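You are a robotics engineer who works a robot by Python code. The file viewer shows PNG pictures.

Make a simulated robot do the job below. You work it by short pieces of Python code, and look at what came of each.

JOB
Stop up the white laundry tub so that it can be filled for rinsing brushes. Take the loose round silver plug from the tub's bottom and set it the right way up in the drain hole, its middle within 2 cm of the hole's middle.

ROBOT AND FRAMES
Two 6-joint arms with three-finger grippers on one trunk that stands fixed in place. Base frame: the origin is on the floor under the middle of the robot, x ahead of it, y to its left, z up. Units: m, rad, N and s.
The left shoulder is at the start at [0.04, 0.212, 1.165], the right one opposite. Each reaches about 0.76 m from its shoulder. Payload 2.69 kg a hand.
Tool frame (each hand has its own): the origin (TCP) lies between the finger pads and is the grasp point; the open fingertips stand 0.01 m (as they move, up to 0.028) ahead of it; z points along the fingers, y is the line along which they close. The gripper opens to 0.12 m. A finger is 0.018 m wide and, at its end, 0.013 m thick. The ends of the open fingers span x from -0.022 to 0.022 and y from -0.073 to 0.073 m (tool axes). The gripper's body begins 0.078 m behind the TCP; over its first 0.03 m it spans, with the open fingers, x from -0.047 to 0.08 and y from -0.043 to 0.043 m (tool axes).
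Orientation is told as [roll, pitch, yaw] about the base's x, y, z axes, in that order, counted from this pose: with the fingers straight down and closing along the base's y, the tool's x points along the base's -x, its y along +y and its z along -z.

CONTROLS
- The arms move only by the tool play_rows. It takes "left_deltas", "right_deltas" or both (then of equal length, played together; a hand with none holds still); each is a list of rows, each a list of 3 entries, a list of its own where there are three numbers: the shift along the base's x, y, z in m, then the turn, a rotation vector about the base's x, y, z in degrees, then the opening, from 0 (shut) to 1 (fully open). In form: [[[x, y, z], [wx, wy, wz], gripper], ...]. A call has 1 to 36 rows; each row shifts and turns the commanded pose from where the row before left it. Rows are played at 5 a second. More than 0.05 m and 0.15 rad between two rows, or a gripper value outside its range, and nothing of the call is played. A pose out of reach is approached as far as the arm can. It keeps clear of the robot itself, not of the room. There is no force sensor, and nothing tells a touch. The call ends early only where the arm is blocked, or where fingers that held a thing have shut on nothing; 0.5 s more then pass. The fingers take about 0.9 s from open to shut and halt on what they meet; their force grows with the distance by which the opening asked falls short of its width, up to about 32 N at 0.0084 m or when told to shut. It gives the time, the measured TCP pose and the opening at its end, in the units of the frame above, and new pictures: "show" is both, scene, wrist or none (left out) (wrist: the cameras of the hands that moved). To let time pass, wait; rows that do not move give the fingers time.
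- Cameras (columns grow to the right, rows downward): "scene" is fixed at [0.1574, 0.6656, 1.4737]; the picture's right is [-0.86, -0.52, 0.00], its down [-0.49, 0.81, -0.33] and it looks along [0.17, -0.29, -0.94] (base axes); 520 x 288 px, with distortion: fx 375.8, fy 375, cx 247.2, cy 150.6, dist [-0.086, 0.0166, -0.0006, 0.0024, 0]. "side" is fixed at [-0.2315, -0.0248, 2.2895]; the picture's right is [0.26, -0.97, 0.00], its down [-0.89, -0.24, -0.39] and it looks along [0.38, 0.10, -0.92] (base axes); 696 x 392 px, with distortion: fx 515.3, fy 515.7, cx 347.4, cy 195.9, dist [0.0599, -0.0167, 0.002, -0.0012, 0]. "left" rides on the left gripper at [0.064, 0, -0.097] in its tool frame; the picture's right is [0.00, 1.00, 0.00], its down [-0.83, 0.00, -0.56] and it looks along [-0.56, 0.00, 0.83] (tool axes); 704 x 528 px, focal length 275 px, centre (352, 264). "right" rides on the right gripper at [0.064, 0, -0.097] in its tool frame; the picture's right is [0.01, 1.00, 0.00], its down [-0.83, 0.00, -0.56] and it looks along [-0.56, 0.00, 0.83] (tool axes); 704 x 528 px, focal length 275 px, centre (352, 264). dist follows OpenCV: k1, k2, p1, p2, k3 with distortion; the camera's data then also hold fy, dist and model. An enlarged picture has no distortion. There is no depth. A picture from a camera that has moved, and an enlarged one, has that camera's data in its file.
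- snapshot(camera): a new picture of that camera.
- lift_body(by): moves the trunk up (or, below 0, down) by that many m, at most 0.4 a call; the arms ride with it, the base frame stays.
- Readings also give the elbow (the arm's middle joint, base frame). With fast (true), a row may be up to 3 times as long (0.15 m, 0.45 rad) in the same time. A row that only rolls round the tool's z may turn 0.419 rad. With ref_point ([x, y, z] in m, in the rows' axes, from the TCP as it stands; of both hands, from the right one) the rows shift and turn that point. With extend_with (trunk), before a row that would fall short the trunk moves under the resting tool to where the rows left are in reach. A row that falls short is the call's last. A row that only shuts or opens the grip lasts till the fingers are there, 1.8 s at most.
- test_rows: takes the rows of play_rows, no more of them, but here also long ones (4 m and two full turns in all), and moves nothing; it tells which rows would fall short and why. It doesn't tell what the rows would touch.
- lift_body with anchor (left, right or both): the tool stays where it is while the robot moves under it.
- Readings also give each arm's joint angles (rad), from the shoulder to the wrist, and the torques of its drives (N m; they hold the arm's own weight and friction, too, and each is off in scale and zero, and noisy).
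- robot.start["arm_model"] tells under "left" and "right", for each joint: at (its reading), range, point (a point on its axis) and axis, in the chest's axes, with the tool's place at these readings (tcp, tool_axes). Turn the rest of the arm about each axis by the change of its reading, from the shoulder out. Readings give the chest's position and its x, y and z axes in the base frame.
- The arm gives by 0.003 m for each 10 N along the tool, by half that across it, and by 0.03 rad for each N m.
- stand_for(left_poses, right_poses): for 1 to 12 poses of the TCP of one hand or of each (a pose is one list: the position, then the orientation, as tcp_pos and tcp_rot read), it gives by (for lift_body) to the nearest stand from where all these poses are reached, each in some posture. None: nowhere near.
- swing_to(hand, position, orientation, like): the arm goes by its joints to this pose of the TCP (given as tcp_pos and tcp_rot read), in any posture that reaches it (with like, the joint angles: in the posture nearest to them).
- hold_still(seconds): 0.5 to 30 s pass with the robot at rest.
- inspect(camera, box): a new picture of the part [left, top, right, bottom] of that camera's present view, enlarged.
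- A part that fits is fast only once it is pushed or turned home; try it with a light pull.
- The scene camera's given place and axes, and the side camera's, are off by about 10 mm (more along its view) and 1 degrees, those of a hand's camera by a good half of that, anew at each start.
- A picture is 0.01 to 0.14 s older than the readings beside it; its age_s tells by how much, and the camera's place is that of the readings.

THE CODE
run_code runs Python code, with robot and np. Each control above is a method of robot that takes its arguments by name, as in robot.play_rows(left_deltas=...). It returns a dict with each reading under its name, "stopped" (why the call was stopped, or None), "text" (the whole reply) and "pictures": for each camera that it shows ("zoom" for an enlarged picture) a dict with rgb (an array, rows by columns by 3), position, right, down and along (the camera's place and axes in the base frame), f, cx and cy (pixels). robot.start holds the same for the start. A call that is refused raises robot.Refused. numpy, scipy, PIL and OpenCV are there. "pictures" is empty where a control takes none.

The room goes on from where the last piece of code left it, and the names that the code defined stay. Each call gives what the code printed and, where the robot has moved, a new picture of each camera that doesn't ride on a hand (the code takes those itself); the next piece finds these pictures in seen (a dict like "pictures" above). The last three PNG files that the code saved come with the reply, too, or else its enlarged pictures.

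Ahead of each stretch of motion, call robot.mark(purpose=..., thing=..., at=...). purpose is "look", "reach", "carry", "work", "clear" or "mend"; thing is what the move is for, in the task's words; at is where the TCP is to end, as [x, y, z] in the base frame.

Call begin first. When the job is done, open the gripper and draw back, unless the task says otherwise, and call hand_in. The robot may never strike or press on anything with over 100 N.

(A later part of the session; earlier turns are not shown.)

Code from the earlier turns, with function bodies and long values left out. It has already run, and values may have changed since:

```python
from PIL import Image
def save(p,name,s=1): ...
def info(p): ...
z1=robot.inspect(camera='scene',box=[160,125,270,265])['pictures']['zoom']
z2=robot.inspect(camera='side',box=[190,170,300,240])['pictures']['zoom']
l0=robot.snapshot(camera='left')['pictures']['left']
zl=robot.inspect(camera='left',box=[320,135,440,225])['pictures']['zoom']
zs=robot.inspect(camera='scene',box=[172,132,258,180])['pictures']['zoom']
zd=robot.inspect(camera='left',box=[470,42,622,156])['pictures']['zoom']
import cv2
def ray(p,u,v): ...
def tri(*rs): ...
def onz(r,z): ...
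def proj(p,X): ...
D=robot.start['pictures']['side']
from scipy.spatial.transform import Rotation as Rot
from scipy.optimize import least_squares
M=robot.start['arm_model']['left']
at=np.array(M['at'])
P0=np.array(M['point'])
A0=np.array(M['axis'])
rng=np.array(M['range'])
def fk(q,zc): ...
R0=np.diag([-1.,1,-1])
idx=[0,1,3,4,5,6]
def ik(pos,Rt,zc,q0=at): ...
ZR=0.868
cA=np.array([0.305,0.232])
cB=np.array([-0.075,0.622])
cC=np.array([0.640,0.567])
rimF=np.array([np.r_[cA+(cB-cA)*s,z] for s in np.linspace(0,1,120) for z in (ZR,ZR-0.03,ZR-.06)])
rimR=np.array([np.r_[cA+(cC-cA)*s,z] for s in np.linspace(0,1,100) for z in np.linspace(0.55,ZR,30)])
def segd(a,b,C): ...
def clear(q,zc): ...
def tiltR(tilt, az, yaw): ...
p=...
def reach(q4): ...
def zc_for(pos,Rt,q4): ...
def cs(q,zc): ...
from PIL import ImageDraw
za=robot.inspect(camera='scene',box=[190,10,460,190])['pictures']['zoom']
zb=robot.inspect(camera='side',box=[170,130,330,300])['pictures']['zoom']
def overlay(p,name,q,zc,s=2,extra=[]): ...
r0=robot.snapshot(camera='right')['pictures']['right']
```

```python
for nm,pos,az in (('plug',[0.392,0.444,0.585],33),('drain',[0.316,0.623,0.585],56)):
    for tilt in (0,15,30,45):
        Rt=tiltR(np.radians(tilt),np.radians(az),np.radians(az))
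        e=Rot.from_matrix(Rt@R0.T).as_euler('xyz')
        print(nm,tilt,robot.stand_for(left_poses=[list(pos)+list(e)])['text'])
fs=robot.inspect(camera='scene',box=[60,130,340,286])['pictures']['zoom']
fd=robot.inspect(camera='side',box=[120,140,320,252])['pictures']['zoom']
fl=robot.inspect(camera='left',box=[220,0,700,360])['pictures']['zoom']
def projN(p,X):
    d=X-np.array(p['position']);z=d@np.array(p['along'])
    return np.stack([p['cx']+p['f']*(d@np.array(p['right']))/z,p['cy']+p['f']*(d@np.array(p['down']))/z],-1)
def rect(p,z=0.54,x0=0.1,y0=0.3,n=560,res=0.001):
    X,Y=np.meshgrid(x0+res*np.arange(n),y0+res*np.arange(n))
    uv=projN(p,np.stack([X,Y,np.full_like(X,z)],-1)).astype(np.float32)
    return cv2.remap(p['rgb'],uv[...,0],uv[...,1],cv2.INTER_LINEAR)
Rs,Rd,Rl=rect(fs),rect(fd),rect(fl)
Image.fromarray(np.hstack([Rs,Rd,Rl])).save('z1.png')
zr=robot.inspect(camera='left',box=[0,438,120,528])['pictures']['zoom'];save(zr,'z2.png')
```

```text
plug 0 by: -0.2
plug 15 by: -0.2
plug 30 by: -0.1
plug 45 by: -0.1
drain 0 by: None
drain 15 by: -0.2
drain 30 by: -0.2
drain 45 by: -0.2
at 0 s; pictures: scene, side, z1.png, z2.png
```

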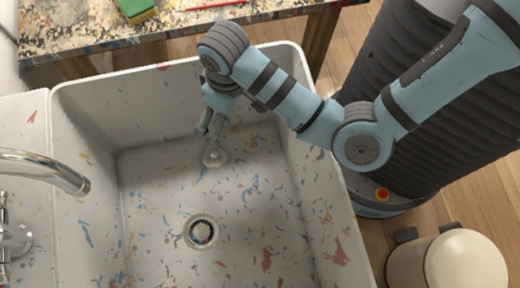

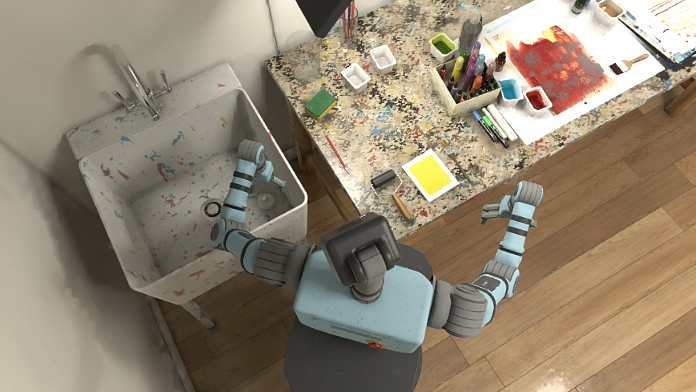

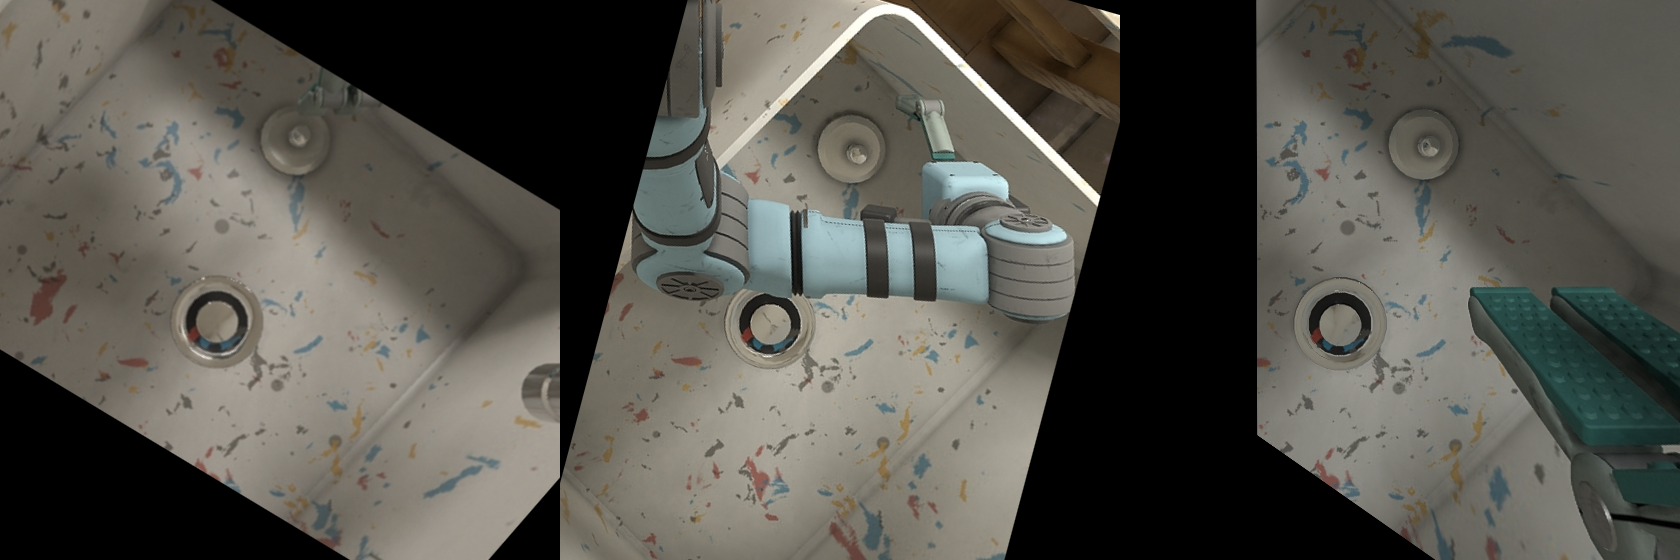

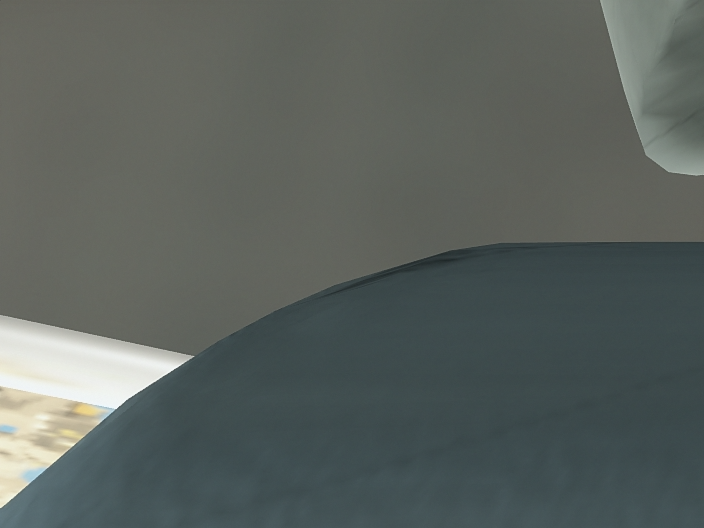

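```python
def zoom(cam,cx,cy,w):
    asp={'scene':288/520,'side':392/696,'left':.75,'right':.75}[cam]
    return robot.inspect(camera=cam,box=[int(cx-w/2),int(cy-w*asp/2),int(cx+w/2),int(cy+w*asp/2)])['pictures']['zoom']
Z=dict(d_le=zoom('side',225,237,110),d_lw=zoom('side',262,168,110),d_rw=zoom('side',515,205,110),d_re=zoom('side',505,280,110))
Image.fromarray(np.vstack([np.hstack([Z['d_le']['rgb'],Z['d_lw']['rgb']]),np.hstack([Z['d_rw']['rgb'],Z['d_re']['rgb']])])).save('z1.png')
Z.update(s_le=zoom('scene',350,150,110),s_lw=zoom('scene',205,62,110),s_c=zoom('scene',290,62,110),s_f=zoom('scene',350,240,150),s_cc=zoom('scene',70,90,110),s_p=zoom('scene',160,32,110))
Image.fromarray(np.vstack([np.hstack([Z[k]['rgb'] for k in ks]) for ks in (('s_le','s_lw'),('s_c','s_f'),('s_cc','s_p'))])).save('z2.png')
Z.update(d_c=zoom('side',285,208,110),d_r=zoom('side',290,125,140),d_f=zoom('side',165,275,110),d_cc=zoom('side',230,88,110))
Image.fromarray(np.vstack([np.hstack([Z[k]['rgb'] for k in ks]) for ks in (('d_c','d_r'),('d_f','d_cc'))])).save('z3.png')
print({k:v['rgb'].shape for k,v in Z.items()})
```

```text
{'d_le': (390, 696, 3), 'd_lw': (390, 696, 3), 'd_rw': (390, 696, 3), 'd_re': (390, 696, 3), 's_le': (289, 520, 3), 's_lw': (289, 520, 3), 's_c': (289, 520, 3), 's_f': (289, 520, 3), 's_cc': (289, 520, 3), 's_p': (289, 520, 3), 'd_c': (390, 696, 3), 'd_r': (390, 696, 3), 'd_f': (390, 696, 3), 'd_cc': (390, 696, 3)}
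at 0 s; pictures: z1.png, z2.png, z3.png
```

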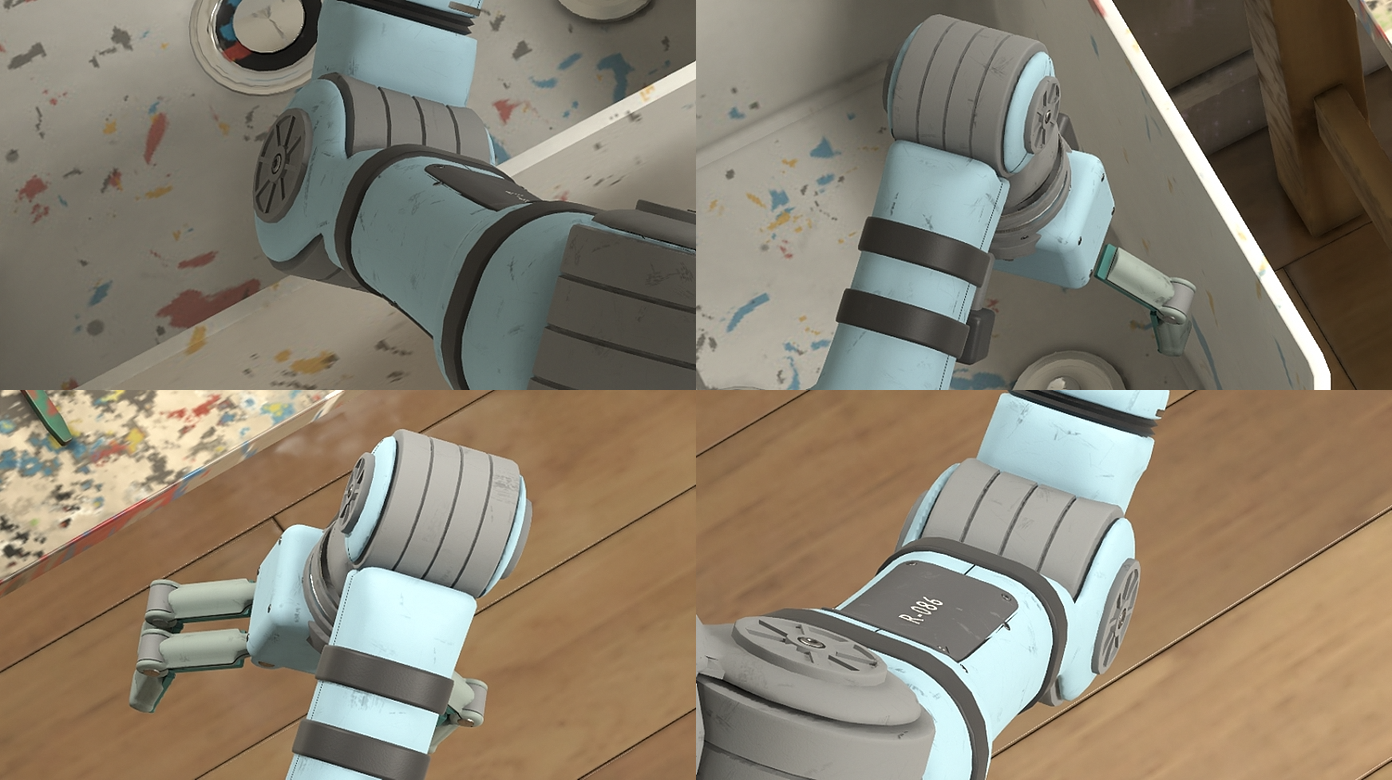

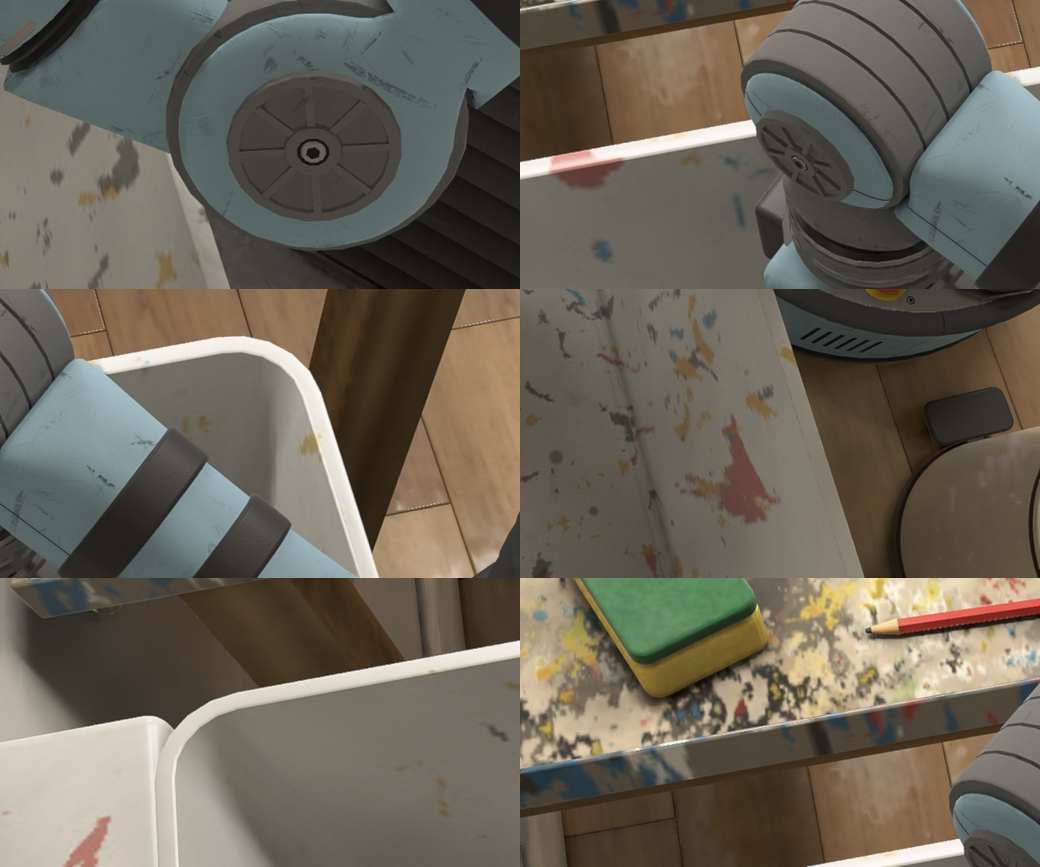

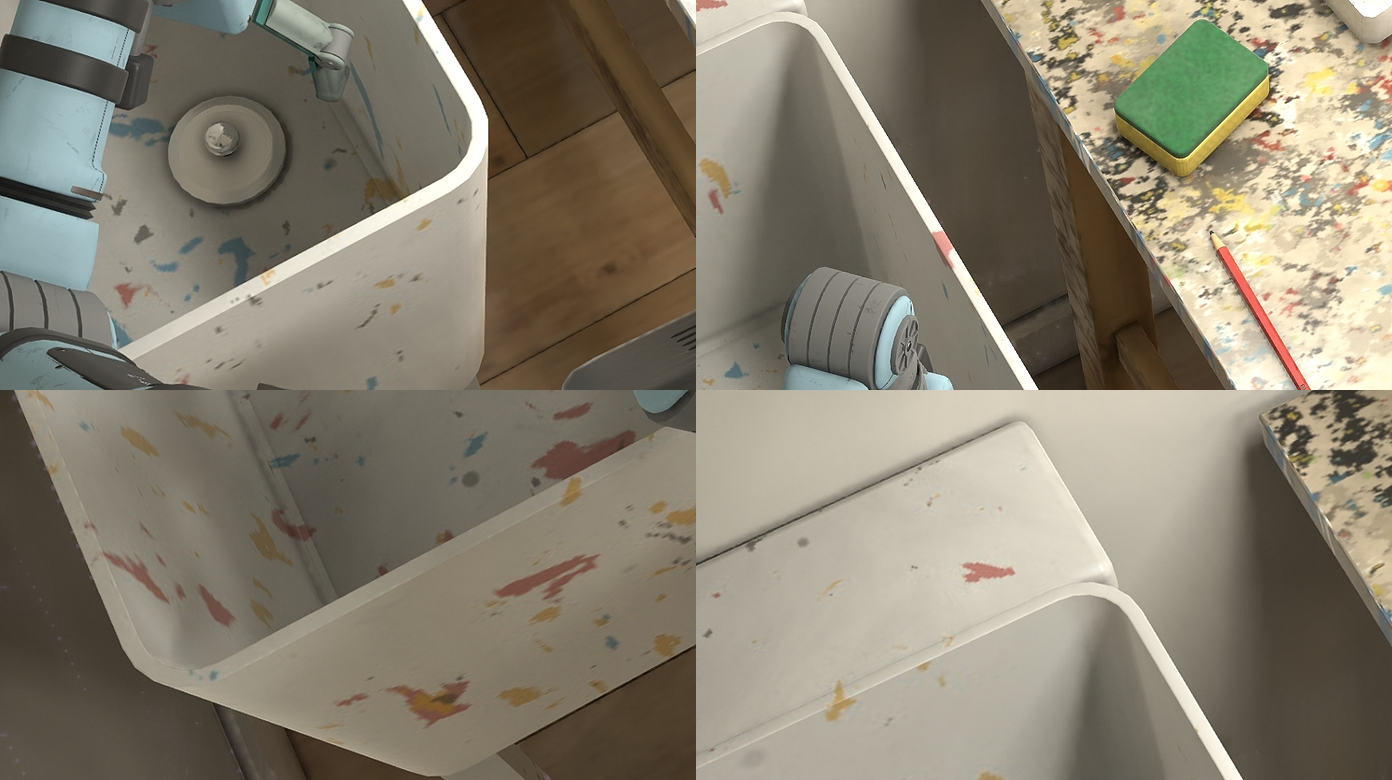

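```python
def hp(im):
    g=im.astype(np.float32);b=cv2.GaussianBlur(g,(0,0),10)
    return cv2.GaussianBlur(g/(b+1),(0,0),1.0)
Hs,Hd,Hl=hp(Rs),hp(Rd),hp(Rl)
def match(A,B,u,v,r=14,s=16):
    if min(u,v)<r+s or max(u,v)>=A.shape[0]-r-s: return None
    T=A[v-r:v+r+1,u-r:u+r+1];W=B[v-r-s:v+r+s+1,u-r-s:u+r+s+1]
    c=cv2.matchTemplate(W,T,cv2.TM_CCOEFF_NORMED);_,m,_,(i,j)=cv2.minMaxLoc(c)
    if m<0.85 or i in(0,2*s) or j in (0,2*s): return None
    di=0.5*(c[j,i-1]-c[j,i+1])/(c[j,i-1]-2*c[j,i]+c[j,i+1]);dj=0.5*(c[j-1,i]-c[j+1,i])/(c[j-1,i]-2*c[j,i]+c[j+1,i])
    return u+i+di-s,v+j+dj-s
cand=[(222,227),(197,174),(172,185),(165,152),(176,130),(140,128),(110,158),(237,117),(200,55),(160,75),(297,200),(380,233),(305,346),(277,385),(257,368),(133,362),(170,388),(230,432),(258,410),(178,440),(205,470),(340,406),(300,265),(43,297),(420,330),(280,490),(115,273),(262,92),(362,153),(62,155),(252,187),(335,440),(133,327),(343,358)]
def w3(u,v): return np.array([0.1+u*.001,0.3+v*.001,0.54])
tracks=[]
for u,v in cand:
    ob=[('s',fs,proj(fs,w3(u,v)))]
    for k,p,H in (('d',fd,Hd),('l',fl,Hl)):
        m=match(Hs,H,u,v)
        if m: ob.append((k,p,proj(p,w3(*m))))
    if len(ob)>1: tracks.append(ob)
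nfloor=len(tracks);print(nfloor,[len(t) for t in tracks])
tracks+=[[('s',Z['s_p'],(866-520,632-578)),('d',Z['d_r'],(1211-696,232))],
 [('s',Z['s_cc'],(107,818-578)),('d',Z['d_cc'],(1014-696,573-390))],
 [('s',Z['s_lw'],(550-520,164)),('d',Z['d_r'],(938-696,232))],
 [('s',zs,(257,149)),('d',z2,(463,170)),('l',zl,(333,260))]]
MR=robot.start['arm_model']['right']
ch=np.array(robot.start['chest position'])
eL=np.array(robot.start['left_elbow']);eR=np.array(robot.start['right_elbow'])
wL=np.array(robot.start['left_tcp_pos'])+[0,0,0.2204];wR=np.array(robot.start['right_tcp_pos'])+[0,0,0.2204]
aR=np.array(MR['axis'])
lines={'fo':[('s','s_f',(252,0)),('s','s_f',(342,288)),('s','s_c',(376,288)),('s','s_c',(324,111)),('s','s_le',(229,288)),('d','d_c',(140,357)),('d','d_c',(440,197))],
'fi':[('d','d_c',(125,348)),('d','d_c',(440,179)),('d','d_f',(660,38)),('d','d_f',(230,268)),('d','d_le',(80,383)),('d','d_le',(690,64)),('s','s_c',(358,288)),('s','s_c',(305,111))],
'ro':[('s','s_cc',(519,63)),('s','s_cc',(260,110)),('s','s_lw',(0,161)),('s','s_lw',(225,120)),('s','s_c',(210,50)),('d','d_c',(423,0)),('d','d_c',(470,80)),('d','d_r',(130,35)),('d','d_r',(342,388)),('l','zr',(0,388)),('l','zr',(112,409))],
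'ri':[('s','s_cc',(519,79)),('s','s_cc',(260,126)),('s','s_c',(210,67)),('d','d_c',(404,0)),('d','d_c',(463,100)),('d','d_r',(328,388)),('l','zr',(0,315)),('l','zr',(190,355))]}
Z['zr']=zr
def corr(p,c):
    B=np.array([p['right'],p['down'],p['along']]).T
    Bn=B@Rot.from_rotvec(c[3:]).as_matrix()
    o=dict(p);o['position']=np.array(p['position'])+B@c[:3];o['right'],o['down'],o['along']=Bn.T
    return o
sig={'s':0.0008,'d':0.0006,'l':0.0015}
def unpack(x): return {'s':x[0:6],'d':x[6:12],'l':x[12:18]},x[18:25],x[25:].reshape(-1,3)
def resid(x):
    C,g,X=unpack(x);he,hw,zr_,th,df,dr,tk=g;r=[]
    for k in 'sd': r+=list(C[k]/[.007,.007,.012,.012,.012,.012])
    r+=list(C['l']/[.004,.004,.006,.007,.007,.007])
    def ob(k,p,uv,Xw,s=None): 
        r.extend((proj(corr(p,C[k]),Xw)-np.array(uv))/p['f']/(s or sig[k]))
    for t,Xw in zip(tracks,X):
        for k,p,uv in t: ob(k,p,uv,Xw)
    ob('s',Z['s_le'],(313,152),eL-he*A0[3],.002);ob('d',Z['d_le'],(276,165),eL-he*A0[3],.001)
    ob('d',Z['d_re'],(1123-696,617-390),eR+he*aR[3],.001)
    ob('s',Z['s_lw'],(279,162),wL-hw*A0[5],.003);ob('d',Z['d_lw'],(1048-696,118),wL+hw*A0[5],.0012)
    ob('d',Z['d_rw'],(352,493-390),wR-hw*aR[5],.0012)
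    nf=np.array([np.cos(th),np.sin(th)]);nr=np.array([-np.sin(th),np.cos(th)])
    for nm,n,d in (('fo',nf,df),('fi',nf,df+tk),('ro',nr,dr),('ri',nr,dr+tk)):
        for k,pn,uv in lines[nm]:
            o,dd=ray(corr(Z[pn],C[k]),*uv);Xw=o+dd*(zr_-o[2])/dd[2]
            r.append((Xw[:2]@n-d)/(0.001 if k!='l' else 0.002))
    return np.array(r)
X0=np.array([tri(*[ray(p,*uv) for k,p,uv in t])[0] for t in tracks])
x0=np.r_[np.zeros(18),0.05,0.04,0.865,0.77,0.38,-0.05,0.01,X0.ravel()]
sol=least_squares(resid,x0,loss='soft_l1')
C,g,X=unpack(sol.x);np.set_printoptions(suppress=True,precision=4,linewidth=150)
cov=np.linalg.inv(sol.jac.T@sol.jac)
print(C,g,np.sqrt(np.diag(cov))[18:25],sol.cost,len(sol.fun));print(X);print(sol.fun[-46:].round(1))
```

```text
27 [2, 3, 2, 2, 2, 2, 2, 2, 2, 3, 3, 3, 2, 3, 3, 3, 2, 2, 3, 2, 2, 2, 2, 3, 3, 2, 2]
{'s': array([-0.0003,  0.002 ,  0.0078,  0.0013, -0.0081, -0.0285]), 'd': array([-0.0015, -0.0026, -0.008 ,  0.0037,  0.001 , -0.0029]), 'l': array([ 0.0044, -0.0015, -0.0015,  0.0039,  0.0039, -0.0012])} [ 0.0452  0.0351  0.8578  0.7867  0.3879 -0.0612  0.008 ] [0.0016 0.0013 0.002  0.0025 0.0009 0.0015 0.0004] 20.57885078587605 210
[[0.3234 0.5317 0.547 ]
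 [0.3003 0.4788 0.5467]
 [0.2753 0.4887 0.5464]
 [0.2693 0.4562 0.5471]
 [0.2807 0.4346 0.5466]
 [0.3414 0.4235 0.5458]
 [0.3065 0.362  0.548 ]
 [0.3975 0.5073 0.5472]
 [0.4788 0.542  0.5452]
 [0.4012 0.6511 0.5473]
 [0.3731 0.6887 0.5469]
 [0.3537 0.6714 0.547 ]
 [0.2316 0.6618 0.5481]
 [0.2676 0.6886 0.5476]
 [0.3253 0.7334 0.5478]
 [0.3534 0.7126 0.5475]
 [0.2707 0.7382 0.553 ]
 [0.2936 0.7667 0.5546]
 [0.4343 0.7111 0.5463]
 [0.3986 0.5713 0.547 ]
 [0.5149 0.6387 0.5467]
 [0.3666 0.3997 0.5464]
 [0.4629 0.463  0.5463]
 [0.3538 0.4931 0.5467]
 [0.4283 0.7444 0.5465]
 [0.2325 0.6275 0.5497]
 [0.438  0.664  0.5479]
 [0.5896 0.2727 0.8016]
 [0.6445 0.6266 0.8572]
 [0.5129 0.4328 0.8579]
 [0.3955 0.4491 0.5491]]
[ 0.2  0.6  0.3  0.  -0.1  0.  -0.  -0.  -0.  -0.1  0.1 -0.5 -0.1  0.2  1.1 -0.4 -0.1 -0.5  0.3 -1.   0.4  0.6 -1.   1.   0.2  0.  -0.8  0.3  0.
 -0.3 -0.1  0.5 -0.4  0.   0.4  0.1 -1.  -0.8  0.1 -0.3  0.6 -0.4 -0.1 -0.3  0.9  1. ]
at 0 s; pictures: none, as the robot has not moved
```

```python
cS=lambda p:corr(p,C['s']);cD=lambda p:corr(p,C['d']);cL=lambda p:corr(p,C['l'])
print('knob',tri(ray(cL(zl),339,295),ray(cS(zs),254,135),ray(cD(z2),458,160),ray(cD(Z['d_c']),221,138)))
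print('disc',tri(ray(cL(zl),333,260),ray(cS(zs),257,149),ray(cD(z2),463,170)))
print('drain in',tri(ray(cL(zd),353,283),ray(cS(z1),233,219),ray(cD(z2),169,217)))
print('drain out',tri(ray(cL(zd),353,267),ray(cS(z1),233,219),ray(cD(z2),168,219)))
ZR=0.858;th=0.7867;nf=np.array([np.cos(th),np.sin(th),0]);nr=np.array([-np.sin(th),np.cos(th),0]);DF=0.388;DR=-0.061;TK=0.009
def ring(c,u,v,a,b,n=2,N=24):
    t=np.linspace(0,2*np.pi,N,endpoint=False);cs_,sn=np.cos(t),np.sin(t)
    return c+np.outer(a*np.sign(cs_)*abs(cs_)**(2/n),u)+np.outer(b*np.sign(sn)*abs(sn)**(2/n),v)
def un(v): return v/np.linalg.norm(v)
def tube(p,q,u,prof,n=2,K=16):
    d=un(q-p);u=un(u-d*(u@d));v=np.cross(d,u);prof=np.array(prof)
    return np.vstack([ring(p+(q-p)*s,u,v,np.interp(s,prof[:,0],prof[:,1]),np.interp(s,prof[:,0],prof[:,2]),n) for s in np.linspace(0,1,K)])
def surf(q,zc):
    p,a,t,R=fk(q,zc);o={}
    o['up']=tube(p[1],p[3],a[3],[[0,.05,.05],[.3,.048,.048],[.78,.034,.034],[1,.032,.032]],3,30)
    o['el']=tube(p[3]-.045*a[3],p[3]+.045*a[3],p[1]-p[3],[[0,.026,.026],[.1,.044,.044],[.15,.047,.047],[.85,.047,.047],[.9,.044,.044],[1,.026,.026]],2,21)
    o['f1']=tube(p[3],p[4],a[3],[[0,.033,.033],[1,.033,.033]],3,10)
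    o['f2']=tube(p[4],p[5],a[5],[[0,.032,.032],[.3,.027,.027],[1,.025,.025]],3,20)
    o['wr']=tube(p[5]-.033*a[5],p[5]+.033*a[5],p[4]-p[5],[[0,.03,.03],[1,.03,.03]],2,6)
    o['gr']=tube(p[5],t-.078*R[:,2],R[:,1],[[0,.03,.03],[.6,.033,.033],[.7,.043,.04],[1,.043,.047]],3,12)
    o['cam']=np.array([t+R@np.array([x,y,z]) for x in(.05,.082) for y in (-.02,.02) for z in (-.085,-.125)])
    return o
def ov2(p,name,q,zc,s=2):
    im=Image.fromarray(p['rgb']).resize((p['rgb'].shape[1]*s,p['rgb'].shape[0]*s),Image.LANCZOS);d=ImageDraw.Draw(im)
    for k,P in surf(q,zc).items():
        h=cv2.convexHull((projN(p,P)*s).astype(np.float32))[:,0]
        d.polygon([tuple(x) for x in h],outline='red')
    for dd in (DF,DF+TK):
        d.line([tuple(proj(p,nf*dd+nr*l+[0,0,ZR])*s) for l in (DR,0.5)],fill='lime')
    im.save(name)
ov2(cS(za),'z1.png',at,1.1635,3);ov2(cD(zb),'z2.png',at,1.1635,2)
```

```text
knob (array([0.3954, 0.4492, 0.5689]), [0.0011, 0.0005, 0.0005, 0.0003])
disc (array([0.3956, 0.4491, 0.5492]), [0.0002, 0.0002, 0.0004])
drain in (array([0.3142, 0.6247, 0.5497]), [0.0005, 0.0008, 0.0006])
drain out (array([0.3127, 0.6245, 0.5493]), [0.0013, 0.0008, 0.0005])
at 0 s; pictures: z1.png, z2.png
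```

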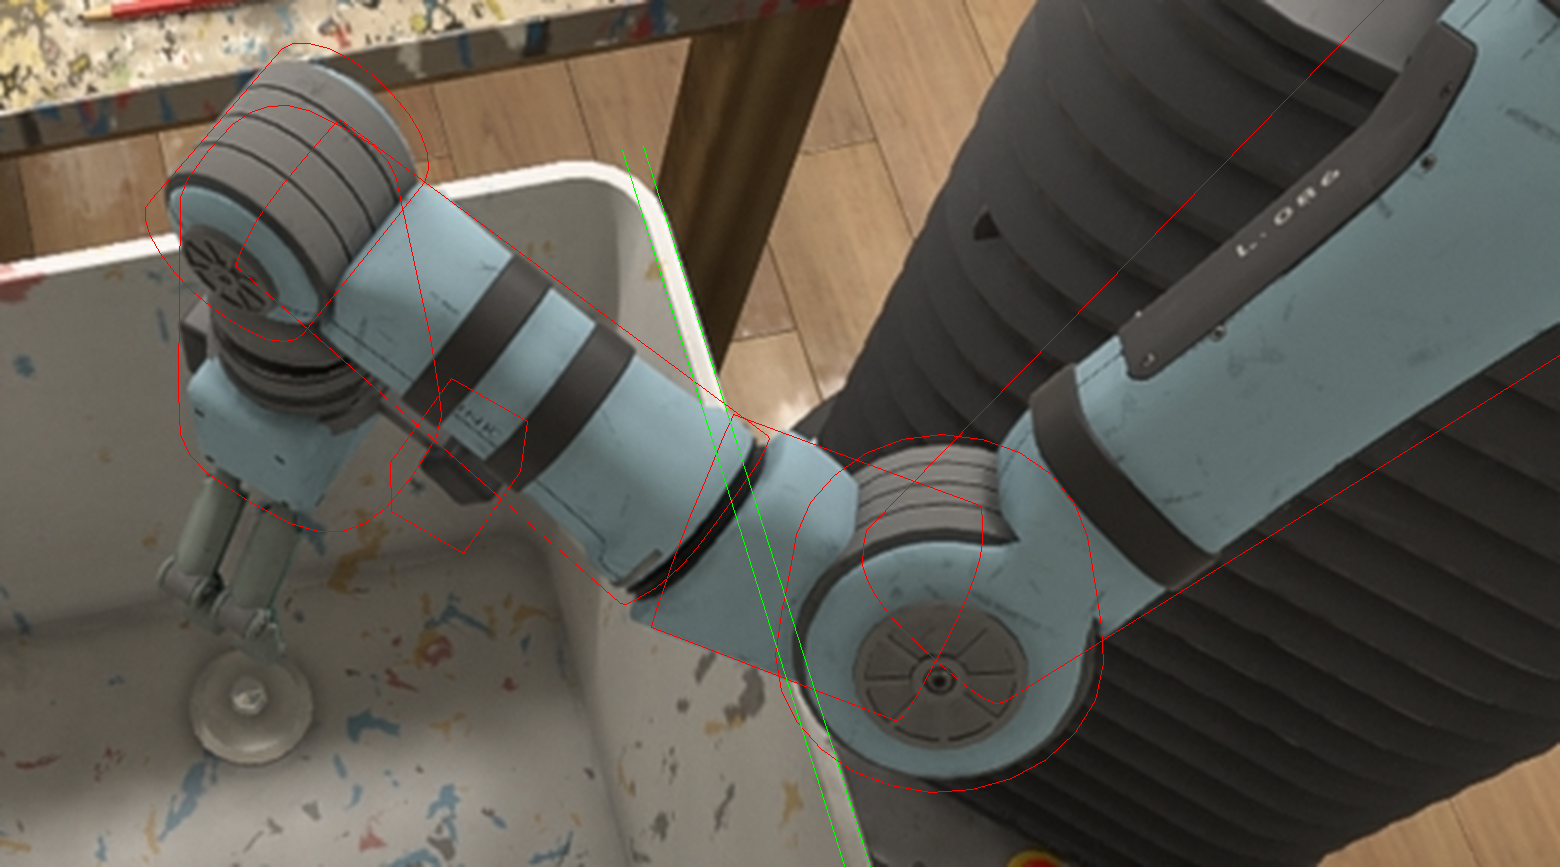

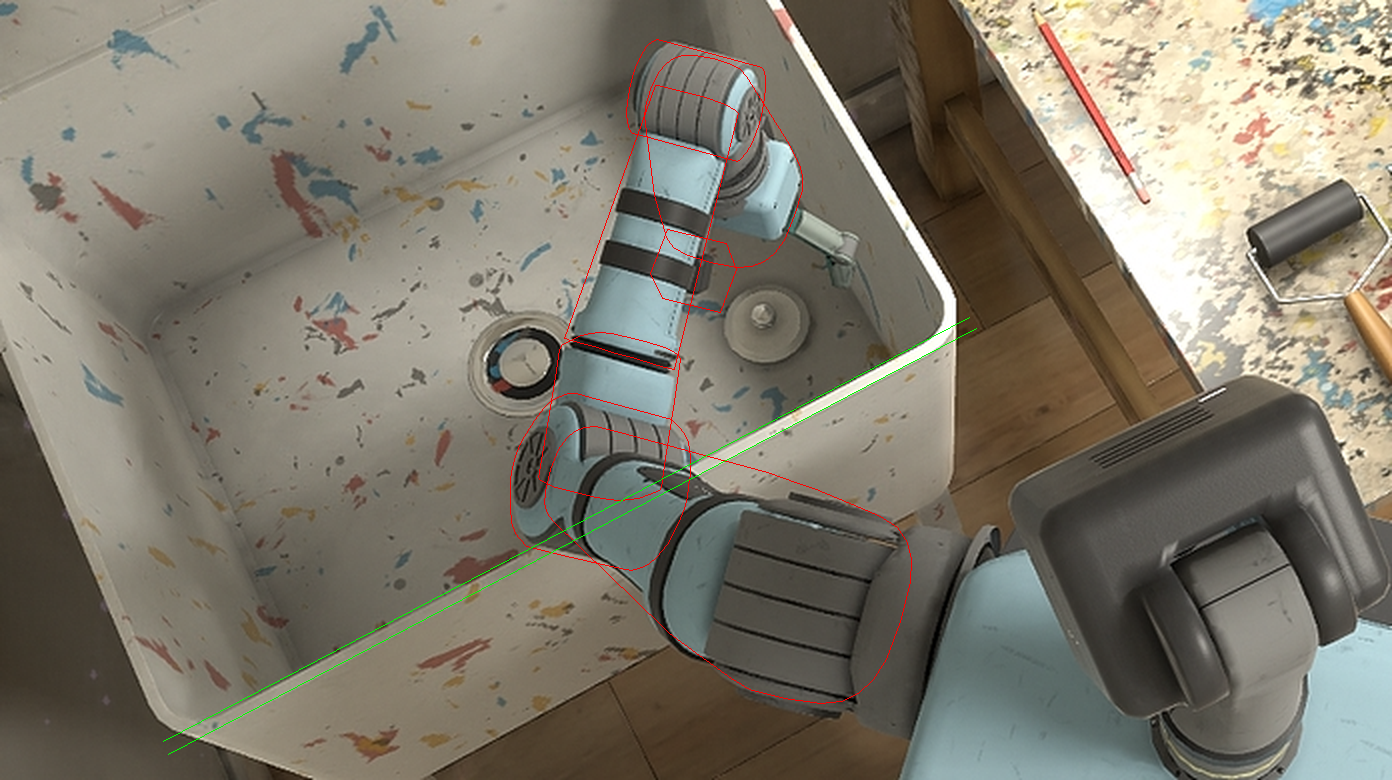

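```python
def wall_d(P):
    s=P@nf;l=P@nr;z=P[:,2]
    tp=np.clip(ZR-z,0,1)*0.08
    def one(s,d0):
        ds=np.maximum(d0+tp-s,s-(d0+TK+tp));dz=z-ZR
        return np.where((ds<0)&(dz<0),dz,np.hypot(np.maximum(ds,0),np.maximum(dz,0)))
    f=np.where(l>DR,one(s,DF),1);r=np.where(s>DF,one(l,DR),1)
    return np.minimum(f,r).min()
def gaps(q,zc): return {k:wall_d(P) for k,P in surf(q,zc).items()}
def gs(q,zc): return ' '.join(f'{k}={v*1000:.0f}' for k,v in gaps(q,zc).items())
print('floor corners',[(onz(ray(cL(l0),u,v),0.555)@nf,onz(ray(cL(l0),u,v),0.555)@nr) for u,v in [(225,105),(448,312)]])
PL=np.array([0.3955,0.4492,0.585]);DRN=np.array([0.3135,0.6246,0.587])
print(gs(at,1.165))
for name,pos,az in (('plug',PL,33),('drain',DRN,56)):
  for q4 in (0.25,0.4,0.55):
    for tilt in (0,5,10,15,20,25):
        Rt=tiltR(np.radians(tilt),np.radians(az),np.radians(az))
        zc=zc_for(pos,Rt,q4)
        q,e=ik(np.array(pos),Rt,zc)
        if e<0.002: print(name,tilt,round(zc,3),q.round(2),gs(q,zc))
```

```text
floor corners [(np.float64(0.4257915425712069), np.float64(-0.021908954215847574)), (np.float64(0.8393035556511709), np.float64(-0.02527570911571072))]
up=83 el=44 f1=63 f2=83 wr=136 gr=39 cam=80
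plug 0 1.127 [ 0.71  0.46  0.    0.25  0.4  -1.05  0.06] up=61 el=34 f1=30 f2=45 wr=45 gr=29 cam=65
plug 5 1.15 [ 0.65  0.44  0.    0.25  0.41 -0.9   0.06] up=74 el=44 f1=26 f2=32 wr=49 gr=30 cam=66
plug 10 1.169 [ 0.6   0.42  0.    0.25  0.41 -0.76  0.08] up=85 el=52 f1=20 f2=22 wr=52 gr=32 cam=67
plug 15 1.184 [ 0.55  0.4   0.    0.24  0.41 -0.62  0.09] up=95 el=58 f1=23 f2=16 wr=56 gr=33 cam=68
plug 20 1.195 [ 0.51  0.38  0.    0.24  0.39 -0.49  0.12] up=102 el=64 f1=27 f2=9 wr=59 gr=34 cam=64
plug 25 1.202 [ 0.47  0.36  0.    0.24  0.36 -0.36  0.16] up=108 el=67 f1=33 f2=-3 wr=61 gr=36 cam=56
plug 0 1.123 [ 0.64  0.47  0.    0.4   0.41 -1.13  0.1 ] up=48 el=17 f1=17 f2=42 wr=44 gr=29 cam=65
plug 5 1.147 [ 0.58  0.45  0.    0.4   0.41 -0.98  0.11] up=63 el=29 f1=14 f2=26 wr=48 gr=30 cam=66
plug 10 1.166 [ 0.53  0.42  0.    0.4   0.41 -0.84  0.13] up=77 el=39 f1=7 f2=12 wr=52 gr=32 cam=67
plug 15 1.181 [ 0.48  0.4   0.    0.4   0.39 -0.7   0.15] up=89 el=48 f1=10 f2=5 wr=55 gr=33 cam=68
plug 20 1.192 [ 0.44  0.38  0.    0.4   0.36 -0.57  0.19] up=98 el=55 f1=19 f2=-1 wr=58 gr=34 cam=64
plug 25 1.2 [ 0.4   0.36  0.    0.4   0.31 -0.44  0.24] up=104 el=61 f1=25 f2=-13 wr=60 gr=36 cam=56
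plug 0 1.115 [ 0.58  0.48  0.    0.55  0.43 -1.22  0.14] up=35 el=-1 f1=3 f2=39 wr=43 gr=29 cam=65
plug 5 1.139 [ 0.52  0.46  0.    0.55  0.42 -1.07  0.16] up=54 el=14 f1=3 f2=23 wr=47 gr=30 cam=66
plug 10 1.158 [ 0.47  0.44  0.    0.55  0.4  -0.92  0.18] up=70 el=26 f1=-1 f2=8 wr=51 gr=32 cam=67
plug 15 1.173 [ 0.42  0.41  0.    0.55  0.38 -0.79  0.21] up=83 el=38 f1=1 f2=-8 wr=54 gr=33 cam=68
plug 20 1.185 [ 0.37  0.39  0.    0.55  0.34 -0.65  0.25] up=93 el=47 f1=10 f2=-15 wr=57 gr=34 cam=64
plug 25 1.193 [ 0.33  0.37  0.    0.55  0.28 -0.53  0.3 ] up=100 el=54 f1=16 f2=-27 wr=60 gr=36 cam=56
drain 0 1.011 [ 0.75  0.89  0.    0.26  0.63 -1.29  0.08] up=16 el=5 f1=27 f2=98 wr=229 gr=203 cam=167
drain 5 1.052 [ 0.65  0.84  0.    0.25  0.68 -1.11  0.1 ] up=30 el=10 f1=29 f2=83 wr=211 gr=196 cam=160
drain 10 1.083 [ 0.57  0.8   0.    0.25  0.71 -0.95  0.11] up=38 el=16 f1=31 f2=68 wr=192 gr=189 cam=149
drain 15 1.107 [ 0.51  0.76  0.    0.25  0.72 -0.79  0.13] up=48 el=22 f1=28 f2=53 wr=174 gr=175 cam=140
drain 20 1.126 [ 0.46  0.72  0.    0.25  0.72 -0.65  0.16] up=56 el=26 f1=22 f2=39 wr=156 gr=157 cam=131
drain 25 1.14 [ 0.42  0.68  0.    0.24  0.69 -0.51  0.2 ] up=62 el=29 f1=13 f2=25 wr=139 gr=140 cam=123
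drain 0 1.005 [ 0.66  0.9   0.    0.4   0.69 -1.36  0.14] up=0 el=-17 f1=20 f2=97 wr=231 gr=203 cam=167
drain 5 1.047 [ 0.56  0.86  0.    0.4   0.72 -1.18  0.16] up=13 el=-8 f1=12 f2=81 wr=213 gr=196 cam=160
drain 10 1.079 [ 0.48  0.81  0.    0.4   0.73 -1.01  0.19] up=26 el=3 f1=17 f2=65 wr=194 gr=189 cam=149
drain 15 1.103 [ 0.42  0.77  0.    0.4   0.72 -0.86  0.22] up=38 el=9 f1=16 f2=50 wr=175 gr=175 cam=140
drain 20 1.123 [ 0.37  0.73  0.    0.4   0.7  -0.71  0.26] up=48 el=15 f1=11 f2=35 wr=156 gr=157 cam=131
drain 25 1.137 [ 0.33  0.69  0.    0.4   0.65 -0.57  0.31] up=57 el=19 f1=4 f2=20 wr=136 gr=140 cam=123
drain 0 0.99 [ 0.58  0.94  0.    0.55  0.75 -1.43  0.21] up=-22 el=-42 f1=15 f2=96 wr=232 gr=203 cam=167
drain 5 1.035 [ 0.48  0.89  0.    0.55  0.77 -1.24  0.24] up=-4 el=-28 f1=1 f2=79 wr=212 gr=196 cam=160
drain 10 1.068 [ 0.4   0.84  0.    0.55  0.76 -1.08  0.26] up=12 el=-14 f1=3 f2=62 wr=192 gr=189 cam=149
drain 15 1.094 [ 0.34  0.79  0.    0.55  0.73 -0.92  0.3 ] up=29 el=-5 f1=4 f2=46 wr=173 gr=175 cam=140
drain 20 1.114 [ 0.29  0.75  0.    0.55  0.69 -0.78  0.35] up=42 el=3 f1=3 f2=31 wr=153 gr=157 cam=131
drain 25 1.129 [ 0.25  0.71  0.    0.55  0.62 -0.64  0.41] up=52 el=9 f1=-6 f2=16 wr=133 gr=140 cam=123
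at 0 s; pictures: none, as the robot has not moved
```

```python
KN=np.array([0.3955,0.4492,0.569]);KD=np.array([0.3135,0.6246,0.571]);OFF=0.020
for name,K,azs in (('plug',KN,(-45,-30,-15,0,15,30)),('drain',KD,(15,30,45,60,75,90))):
    for tilt in (12,16,20):
      for az in azs:
        Rt=tiltR(np.radians(tilt),np.radians(az),np.radians(az));pos=K-OFF*Rt[:,2]
        zc=zc_for(pos,Rt,0.38)
        q,e=ik(np.array(pos),Rt,zc)
        if e<0.002: print(name,tilt,az,round(zc,3),q.round(2),gs(q,zc))
cur=np.array(robot.start['left_tcp_pos'])
Rt=tiltR(np.radians(15),np.radians(-20),np.radians(-20))
rv=np.degrees(Rot.from_matrix(Rt@R0.T).as_rotvec())
for dz in (0.03,0.02,0.012,0.008,0.005,0.002,0,-0.003,-0.006,-0.01,-0.02):
    pos=KN-OFF*Rt[:,2]+[0,0,dz];q,e=ik(pos+[0,0,0.0024],Rt,1.1652)
    print(dz,q[3].round(2),round(e,4),robot.test_rows(left_deltas=[[list(pos-cur),list(rv),0.5]])['text'][:130])
```

```text
plug 12 -45 1.132 [ 0.58  0.54  0.    0.38  0.75 -1.05 -1.47] up=54 el=23 f1=21 f2=43 wr=94 gr=49 cam=144
plug 12 -30 1.148 [ 0.54  0.52  0.    0.38  0.74 -0.96 -1.21] up=64 el=31 f1=19 f2=33 wr=93 gr=46 cam=137
plug 12 -15 1.161 [ 0.52  0.49  0.    0.38  0.7  -0.88 -0.92] up=74 el=37 f1=16 f2=24 wr=88 gr=42 cam=115
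plug 12 0 1.171 [ 0.5   0.47  0.    0.38  0.63 -0.81 -0.61] up=81 el=43 f1=13 f2=18 wr=80 gr=39 cam=95
plug 12 15 1.178 [ 0.5   0.44  0.    0.38  0.54 -0.77 -0.28] up=87 el=48 f1=14 f2=14 wr=70 gr=36 cam=82
plug 12 30 1.181 [ 0.51  0.41  0.    0.38  0.42 -0.76  0.06] up=89 el=51 f1=15 f2=12 wr=57 gr=34 cam=73
plug 16 -45 1.129 [ 0.55  0.57  0.    0.38  0.87 -1.05 -1.55] up=51 el=20 f1=19 f2=43 wr=109 gr=56 cam=150
plug 16 -30 1.15 [ 0.51  0.54  0.    0.38  0.87 -0.93 -1.29] up=65 el=30 f1=16 f2=30 wr=107 gr=54 cam=136
plug 16 -15 1.167 [ 0.48  0.5   0.    0.38  0.82 -0.81 -1.01] up=78 el=39 f1=11 f2=18 wr=101 gr=49 cam=110
plug 16 0 1.18 [ 0.46  0.47  0.    0.38  0.73 -0.72 -0.68] up=88 el=48 f1=13 f2=12 wr=91 gr=44 cam=89
plug 16 15 1.189 [ 0.46  0.43  0.    0.38  0.59 -0.66 -0.32] up=95 el=53 f1=17 f2=10 wr=78 gr=40 cam=74
plug 16 30 1.192 [ 0.47  0.4   0.    0.38  0.42 -0.65  0.08] up=98 el=57 f1=20 f2=7 wr=61 gr=36 cam=67
plug 20 -45 1.125 [ 0.53  0.6   0.    0.38  0.98 -1.05 -1.62] up=46 el=15 f1=16 f2=42 wr=124 gr=64 cam=155
plug 20 -30 1.15 [ 0.48  0.56  0.    0.38  1.   -0.9  -1.38] up=64 el=28 f1=12 f2=25 wr=121 gr=61 cam=134
plug 20 -15 1.171 [ 0.44  0.51  0.    0.38  0.96 -0.76 -1.11] up=80 el=40 f1=7 f2=10 wr=113 gr=55 cam=105
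plug 20 0 1.187 [ 0.42  0.47  0.    0.38  0.85 -0.64 -0.78] up=93 el=50 f1=14 f2=6 wr=101 gr=49 cam=82
plug 20 15 1.197 [ 0.42  0.42  0.    0.38  0.66 -0.56 -0.37] up=102 el=58 f1=22 f2=5 wr=86 gr=43 cam=66
plug 20 30 1.201 [ 0.43  0.38  0.    0.38  0.41 -0.54  0.09] up=106 el=63 f1=27 f2=1 wr=64 gr=37 cam=58
drain 12 15 1.078 [ 0.43  0.86  0.    0.38  0.99 -1.   -0.68] up=29 el=4 f1=18 f2=59 wr=184 gr=183 cam=148
drain 12 30 1.091 [ 0.43  0.83  0.    0.38  0.91 -0.94 -0.37] up=36 el=10 f1=20 f2=56 wr=181 gr=183 cam=142
drain 12 45 1.098 [ 0.44  0.8   0.    0.38  0.81 -0.92 -0.05] up=39 el=13 f1=21 f2=55 wr=181 gr=183 cam=143
drain 12 60 1.1 [ 0.46  0.78  0.    0.38  0.7  -0.93  0.28] up=39 el=13 f1=22 f2=57 wr=184 gr=183 cam=142
drain 12 75 1.096 [ 0.5   0.76  0.    0.38  0.6  -0.97  0.59] up=36 el=10 f1=23 f2=61 wr=187 gr=183 cam=148
drain 12 90 1.086 [ 0.54  0.76  0.    0.38  0.52 -1.03  0.88] up=31 el=8 f1=22 f2=67 wr=194 gr=186 cam=161
drain 16 15 1.092 [ 0.37  0.85  0.    0.38  1.1  -0.9  -0.74] up=36 el=8 f1=16 f2=47 wr=169 gr=172 cam=140
drain 16 30 1.108 [ 0.37  0.81  0.    0.38  0.99 -0.83 -0.41] up=44 el=15 f1=17 f2=43 wr=164 gr=167 cam=133
drain 16 45 1.117 [ 0.39  0.77  0.    0.38  0.84 -0.79 -0.05] up=49 el=18 f1=18 f2=42 wr=164 gr=166 cam=134
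drain 16 60 1.119 [ 0.42  0.74  0.    0.38  0.68 -0.81  0.31] up=49 el=18 f1=19 f2=44 wr=167 gr=167 cam=133
drain 16 75 1.114 [ 0.46  0.72  0.    0.38  0.54 -0.86  0.65] up=44 el=15 f1=20 f2=49 wr=171 gr=172 cam=140
drain 16 90 1.102 [ 0.51  0.72  0.    0.38  0.43 -0.95  0.96] up=37 el=10 f1=21 f2=57 wr=180 gr=181 cam=155
drain 20 15 1.103 [ 0.31  0.84  0.    0.38  1.22 -0.81 -0.81] up=42 el=11 f1=11 f2=35 wr=153 gr=158 cam=133
drain 20 30 1.122 [ 0.32  0.78  0.    0.38  1.07 -0.71 -0.46] up=52 el=19 f1=12 f2=30 wr=147 gr=152 cam=125
drain 20 45 1.132 [ 0.34  0.74  0.    0.38  0.86 -0.67 -0.05] up=58 el=23 f1=13 f2=29 wr=148 gr=150 cam=126
drain 20 60 1.134 [ 0.38  0.71  0.    0.38  0.64 -0.69  0.36] up=57 el=23 f1=14 f2=31 wr=150 gr=152 cam=125
drain 20 75 1.128 [ 0.43  0.69  0.    0.38  0.46 -0.77  0.73] up=52 el=19 f1=16 f2=37 wr=155 gr=158 cam=133
drain 20 90 1.114 [ 0.49  0.68  0.    0.38  0.33 -0.89  1.04] up=41 el=12 f1=17 f2=47 wr=166 gr=170 cam=149
0.03 0.77 0.0 every row is in reach
0.02 0.67 0.0 every row is in reach
0.012 0.57 0.0 every row is in reach
0.008 0.51 0.0 every row is in reach
0.005 0.45 0.0 every row is in reach
0.002 0.38 0.0 every row is in reach
0 0.3 0.0 every row is in reach
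-0.003 0.21 0.0012 every row is in reach
-0.006 0.21 0.0029 left hand would fall short: row 1 (row 1: the arm is stretched; short by 0.006 m and 0.017 rad; the last pose is in reach with the
-0.01 0.21 0.0051 left hand would fall short: row 1 (row 1: the arm is stretched; short by 0.009 m and 0.017 rad; the last pose is in reach with the
-0.02 0.21 0.0108 left hand would fall short: row 1 (row 1: the arm is stretched; short by 0.017 m and 0.035 rad; the last pose is in reach with the
at 0 s; pictures: scene, side
```

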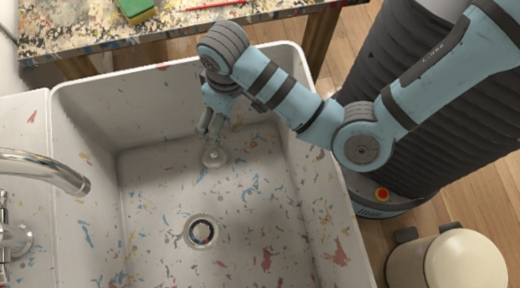

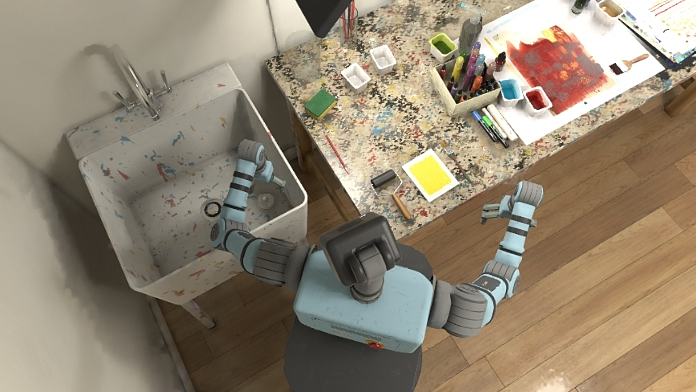

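```python
def RofE(e): return Rot.from_euler('xyz',e).as_matrix()@R0
def ease(n):
    w=np.minimum(np.minimum(np.arange(n)+1,n-np.arange(n)),2.5);return np.cumsum(w)/w.sum()
def interp(p0,Ra,g0,p1,Rb,g1,n):
    rv=Rot.from_matrix(Rb@Ra.T).as_rotvec()
    return [(p0+(p1-p0)*s,Rot.from_rotvec(rv*s).as_matrix()@Ra,g0+(g1-g0)*s) for s in ease(n)]
def torows(p0,Ra,path):
    rows=[]
    for p,R,g in path:
        rows.append([[float(v) for v in p-p0],[float(v) for v in np.degrees(Rot.from_matrix(R@Ra.T).as_rotvec())],float(g)]);p0,Ra=p,R
    return rows
def check(path,zc,q=at):
    for p,R,g in path:
        q,e=ik(p,R,zc,q);print(p.round(3),q[3].round(2),round(e,4),gs(q,zc))
def rd(r):
    q=np.array(r['left_joint angles']);zc=r['chest position'][2]
    print('stopped',r['stopped'],'t',r['t'],'tcp',r['left_tcp_pos'],r['left_tcp_rot'],'w',r['left_grip_width'],'chest',r['chest position'])
    print('q',q,'tau',r['left_joint torques'],'elbow',r['left_elbow']);print('fk',fk(q,zc)[2],fk(q,zc)[0][3],gs(q,zc))
TILT=np.radians(14);AZP=np.radians(-35)
RP=tiltR(TILT,AZP,AZP);PG=KN-OFF*RP[:,2]
p0=np.array(robot.start['left_tcp_pos']);Ra=RofE(robot.start['left_tcp_rot'])
path=interp(p0,Ra,1.0,PG+[0,0,0.06],RP,0.36,9)
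check(path,1.163)
rows=torows(p0,Ra,path);print(robot.test_rows(left_deltas=rows)['text'])
check([(PG+[0,0,d],RP,0) for d in (0.05,0.04,0.03,0.025,0.02,0.018)],1.163)
print('table edge',[onz(ray(cD(D),u,v),0.80) for u,v in [(400,238),(480,193),(560,148)]])
```

```text
[0.363 0.415 0.78 ] 1.6 0.0 up=81 el=41 f1=59 f2=77 wr=129 gr=39 cam=82
[0.366 0.419 0.765] 1.55 0.0 up=81 el=39 f1=55 f2=70 wr=119 gr=40 cam=88
[0.37  0.424 0.746] 1.49 0.0 up=80 el=38 f1=50 f2=61 wr=108 gr=42 cam=97
[0.374 0.43  0.727] 1.41 0.0 up=80 el=36 f1=43 f2=53 wr=100 gr=44 cam=106
[0.378 0.435 0.708] 1.31 0.0 up=79 el=35 f1=37 f2=46 wr=95 gr=47 cam=116
[0.382 0.44  0.69 ] 1.2 0.0 up=78 el=33 f1=31 f2=40 wr=93 gr=50 cam=126
[0.387 0.446 0.671] 1.06 0.0 up=77 el=33 f1=27 f2=36 wr=96 gr=52 cam=137
[0.39  0.45  0.656] 0.93 0.0 up=76 el=32 f1=26 f2=36 wr=101 gr=55 cam=146
[0.392 0.452 0.648] 0.85 0.0 up=75 el=33 f1=26 f2=36 wr=104 gr=56 cam=147
every row is in reach
[0.392 0.452 0.638] 0.77 0.0 up=75 el=34 f1=24 f2=35 wr=104 gr=55 cam=147
[0.392 0.452 0.628] 0.68 0.0 up=75 el=35 f1=24 f2=34 wr=103 gr=54 cam=146
[0.392 0.452 0.618] 0.57 0.0 up=75 el=38 f1=25 f2=35 wr=103 gr=53 cam=145
[0.392 0.452 0.613] 0.49 0.0 up=76 el=41 f1=27 f2=37 wr=103 gr=53 cam=145
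[0.392 0.452 0.608] 0.39 0.0 up=79 el=47 f1=32 f2=39 wr=103 gr=53 cam=144
[0.392 0.452 0.606] 0.32 0.0 up=82 el=51 f1=35 f2=41 wr=103 gr=52 cam=144
table edge [array([ 0.2938, -0.0527,  0.8   ]), array([ 0.5053, -0.264 ,  0.8   ]), array([ 0.7316, -0.4889,  0.8   ])]
at 0 s; pictures: scene, side
```

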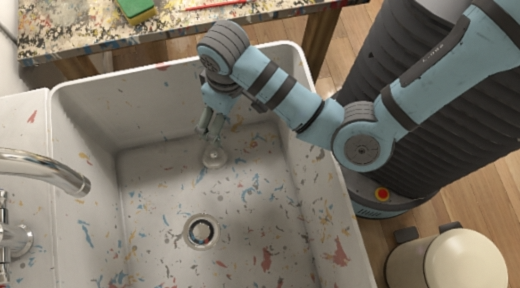

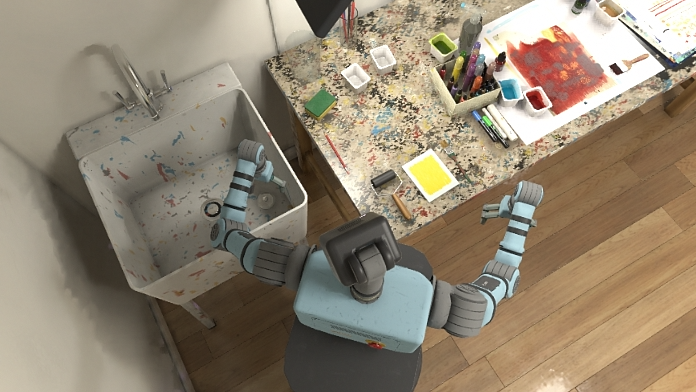

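```python
robot.mark(purpose='reach',thing='silver plug',at=[float(v) for v in PG])
r=robot.play_rows(left_deltas=rows,show='wrist');rd(r);r1=r
l1=r['pictures']['left'];info(l1);save(l1,'z1.png')
print(proj(cL(l1),KN),proj(l1,KN))
u,v=proj(cL(l1),KN)
k1=zoom('left',u,v+25,200);save(k1,'z2.png')
za=robot.inspect(camera='scene',box=[170,40,440,220])['pictures']['zoom']
ov2(cS(za),'z3.png',np.array(r['left_joint angles']),r['chest position'][2]-0.002,2)
```

```text
stopped None t 2.3 tcp [0.3913, 0.4521, 0.6496] [-0.008, -0.246, -0.612] w 0.0435 chest [0.0002, 0.0006, 1.1652]
q [ 0.356  0.609  0.     0.827  0.82  -1.192 -1.101] tau [9.69, 9.42, 0.37, 3.89, 0.24, 0.19, 0.02] elbow [0.1521, 0.3792, 0.9476]
fk [0.3917 0.4521 0.6507] [0.1498 0.3803 0.9497] up=77 el=37 f1=30 f2=40 wr=105 gr=56 cam=148
{'position': array([0.3236, 0.5025, 0.7285]), 'right': array([ 0.5809,  0.8139, -0.0061]), 'down': array([ 0.5487, -0.3862,  0.7414]), 'along': array([ 0.6011, -0.4341, -0.671 ]), 'f': 275.2, 'cx': 352.0, 'cy': 264.0, 'age_s': 0.032, 'rgb': (528, 704, 3)}
[343.0589 175.9283] [350.9822 171.5943]
at 2 s; pictures: scene, side, z1.png, z2.png, z3.png
```

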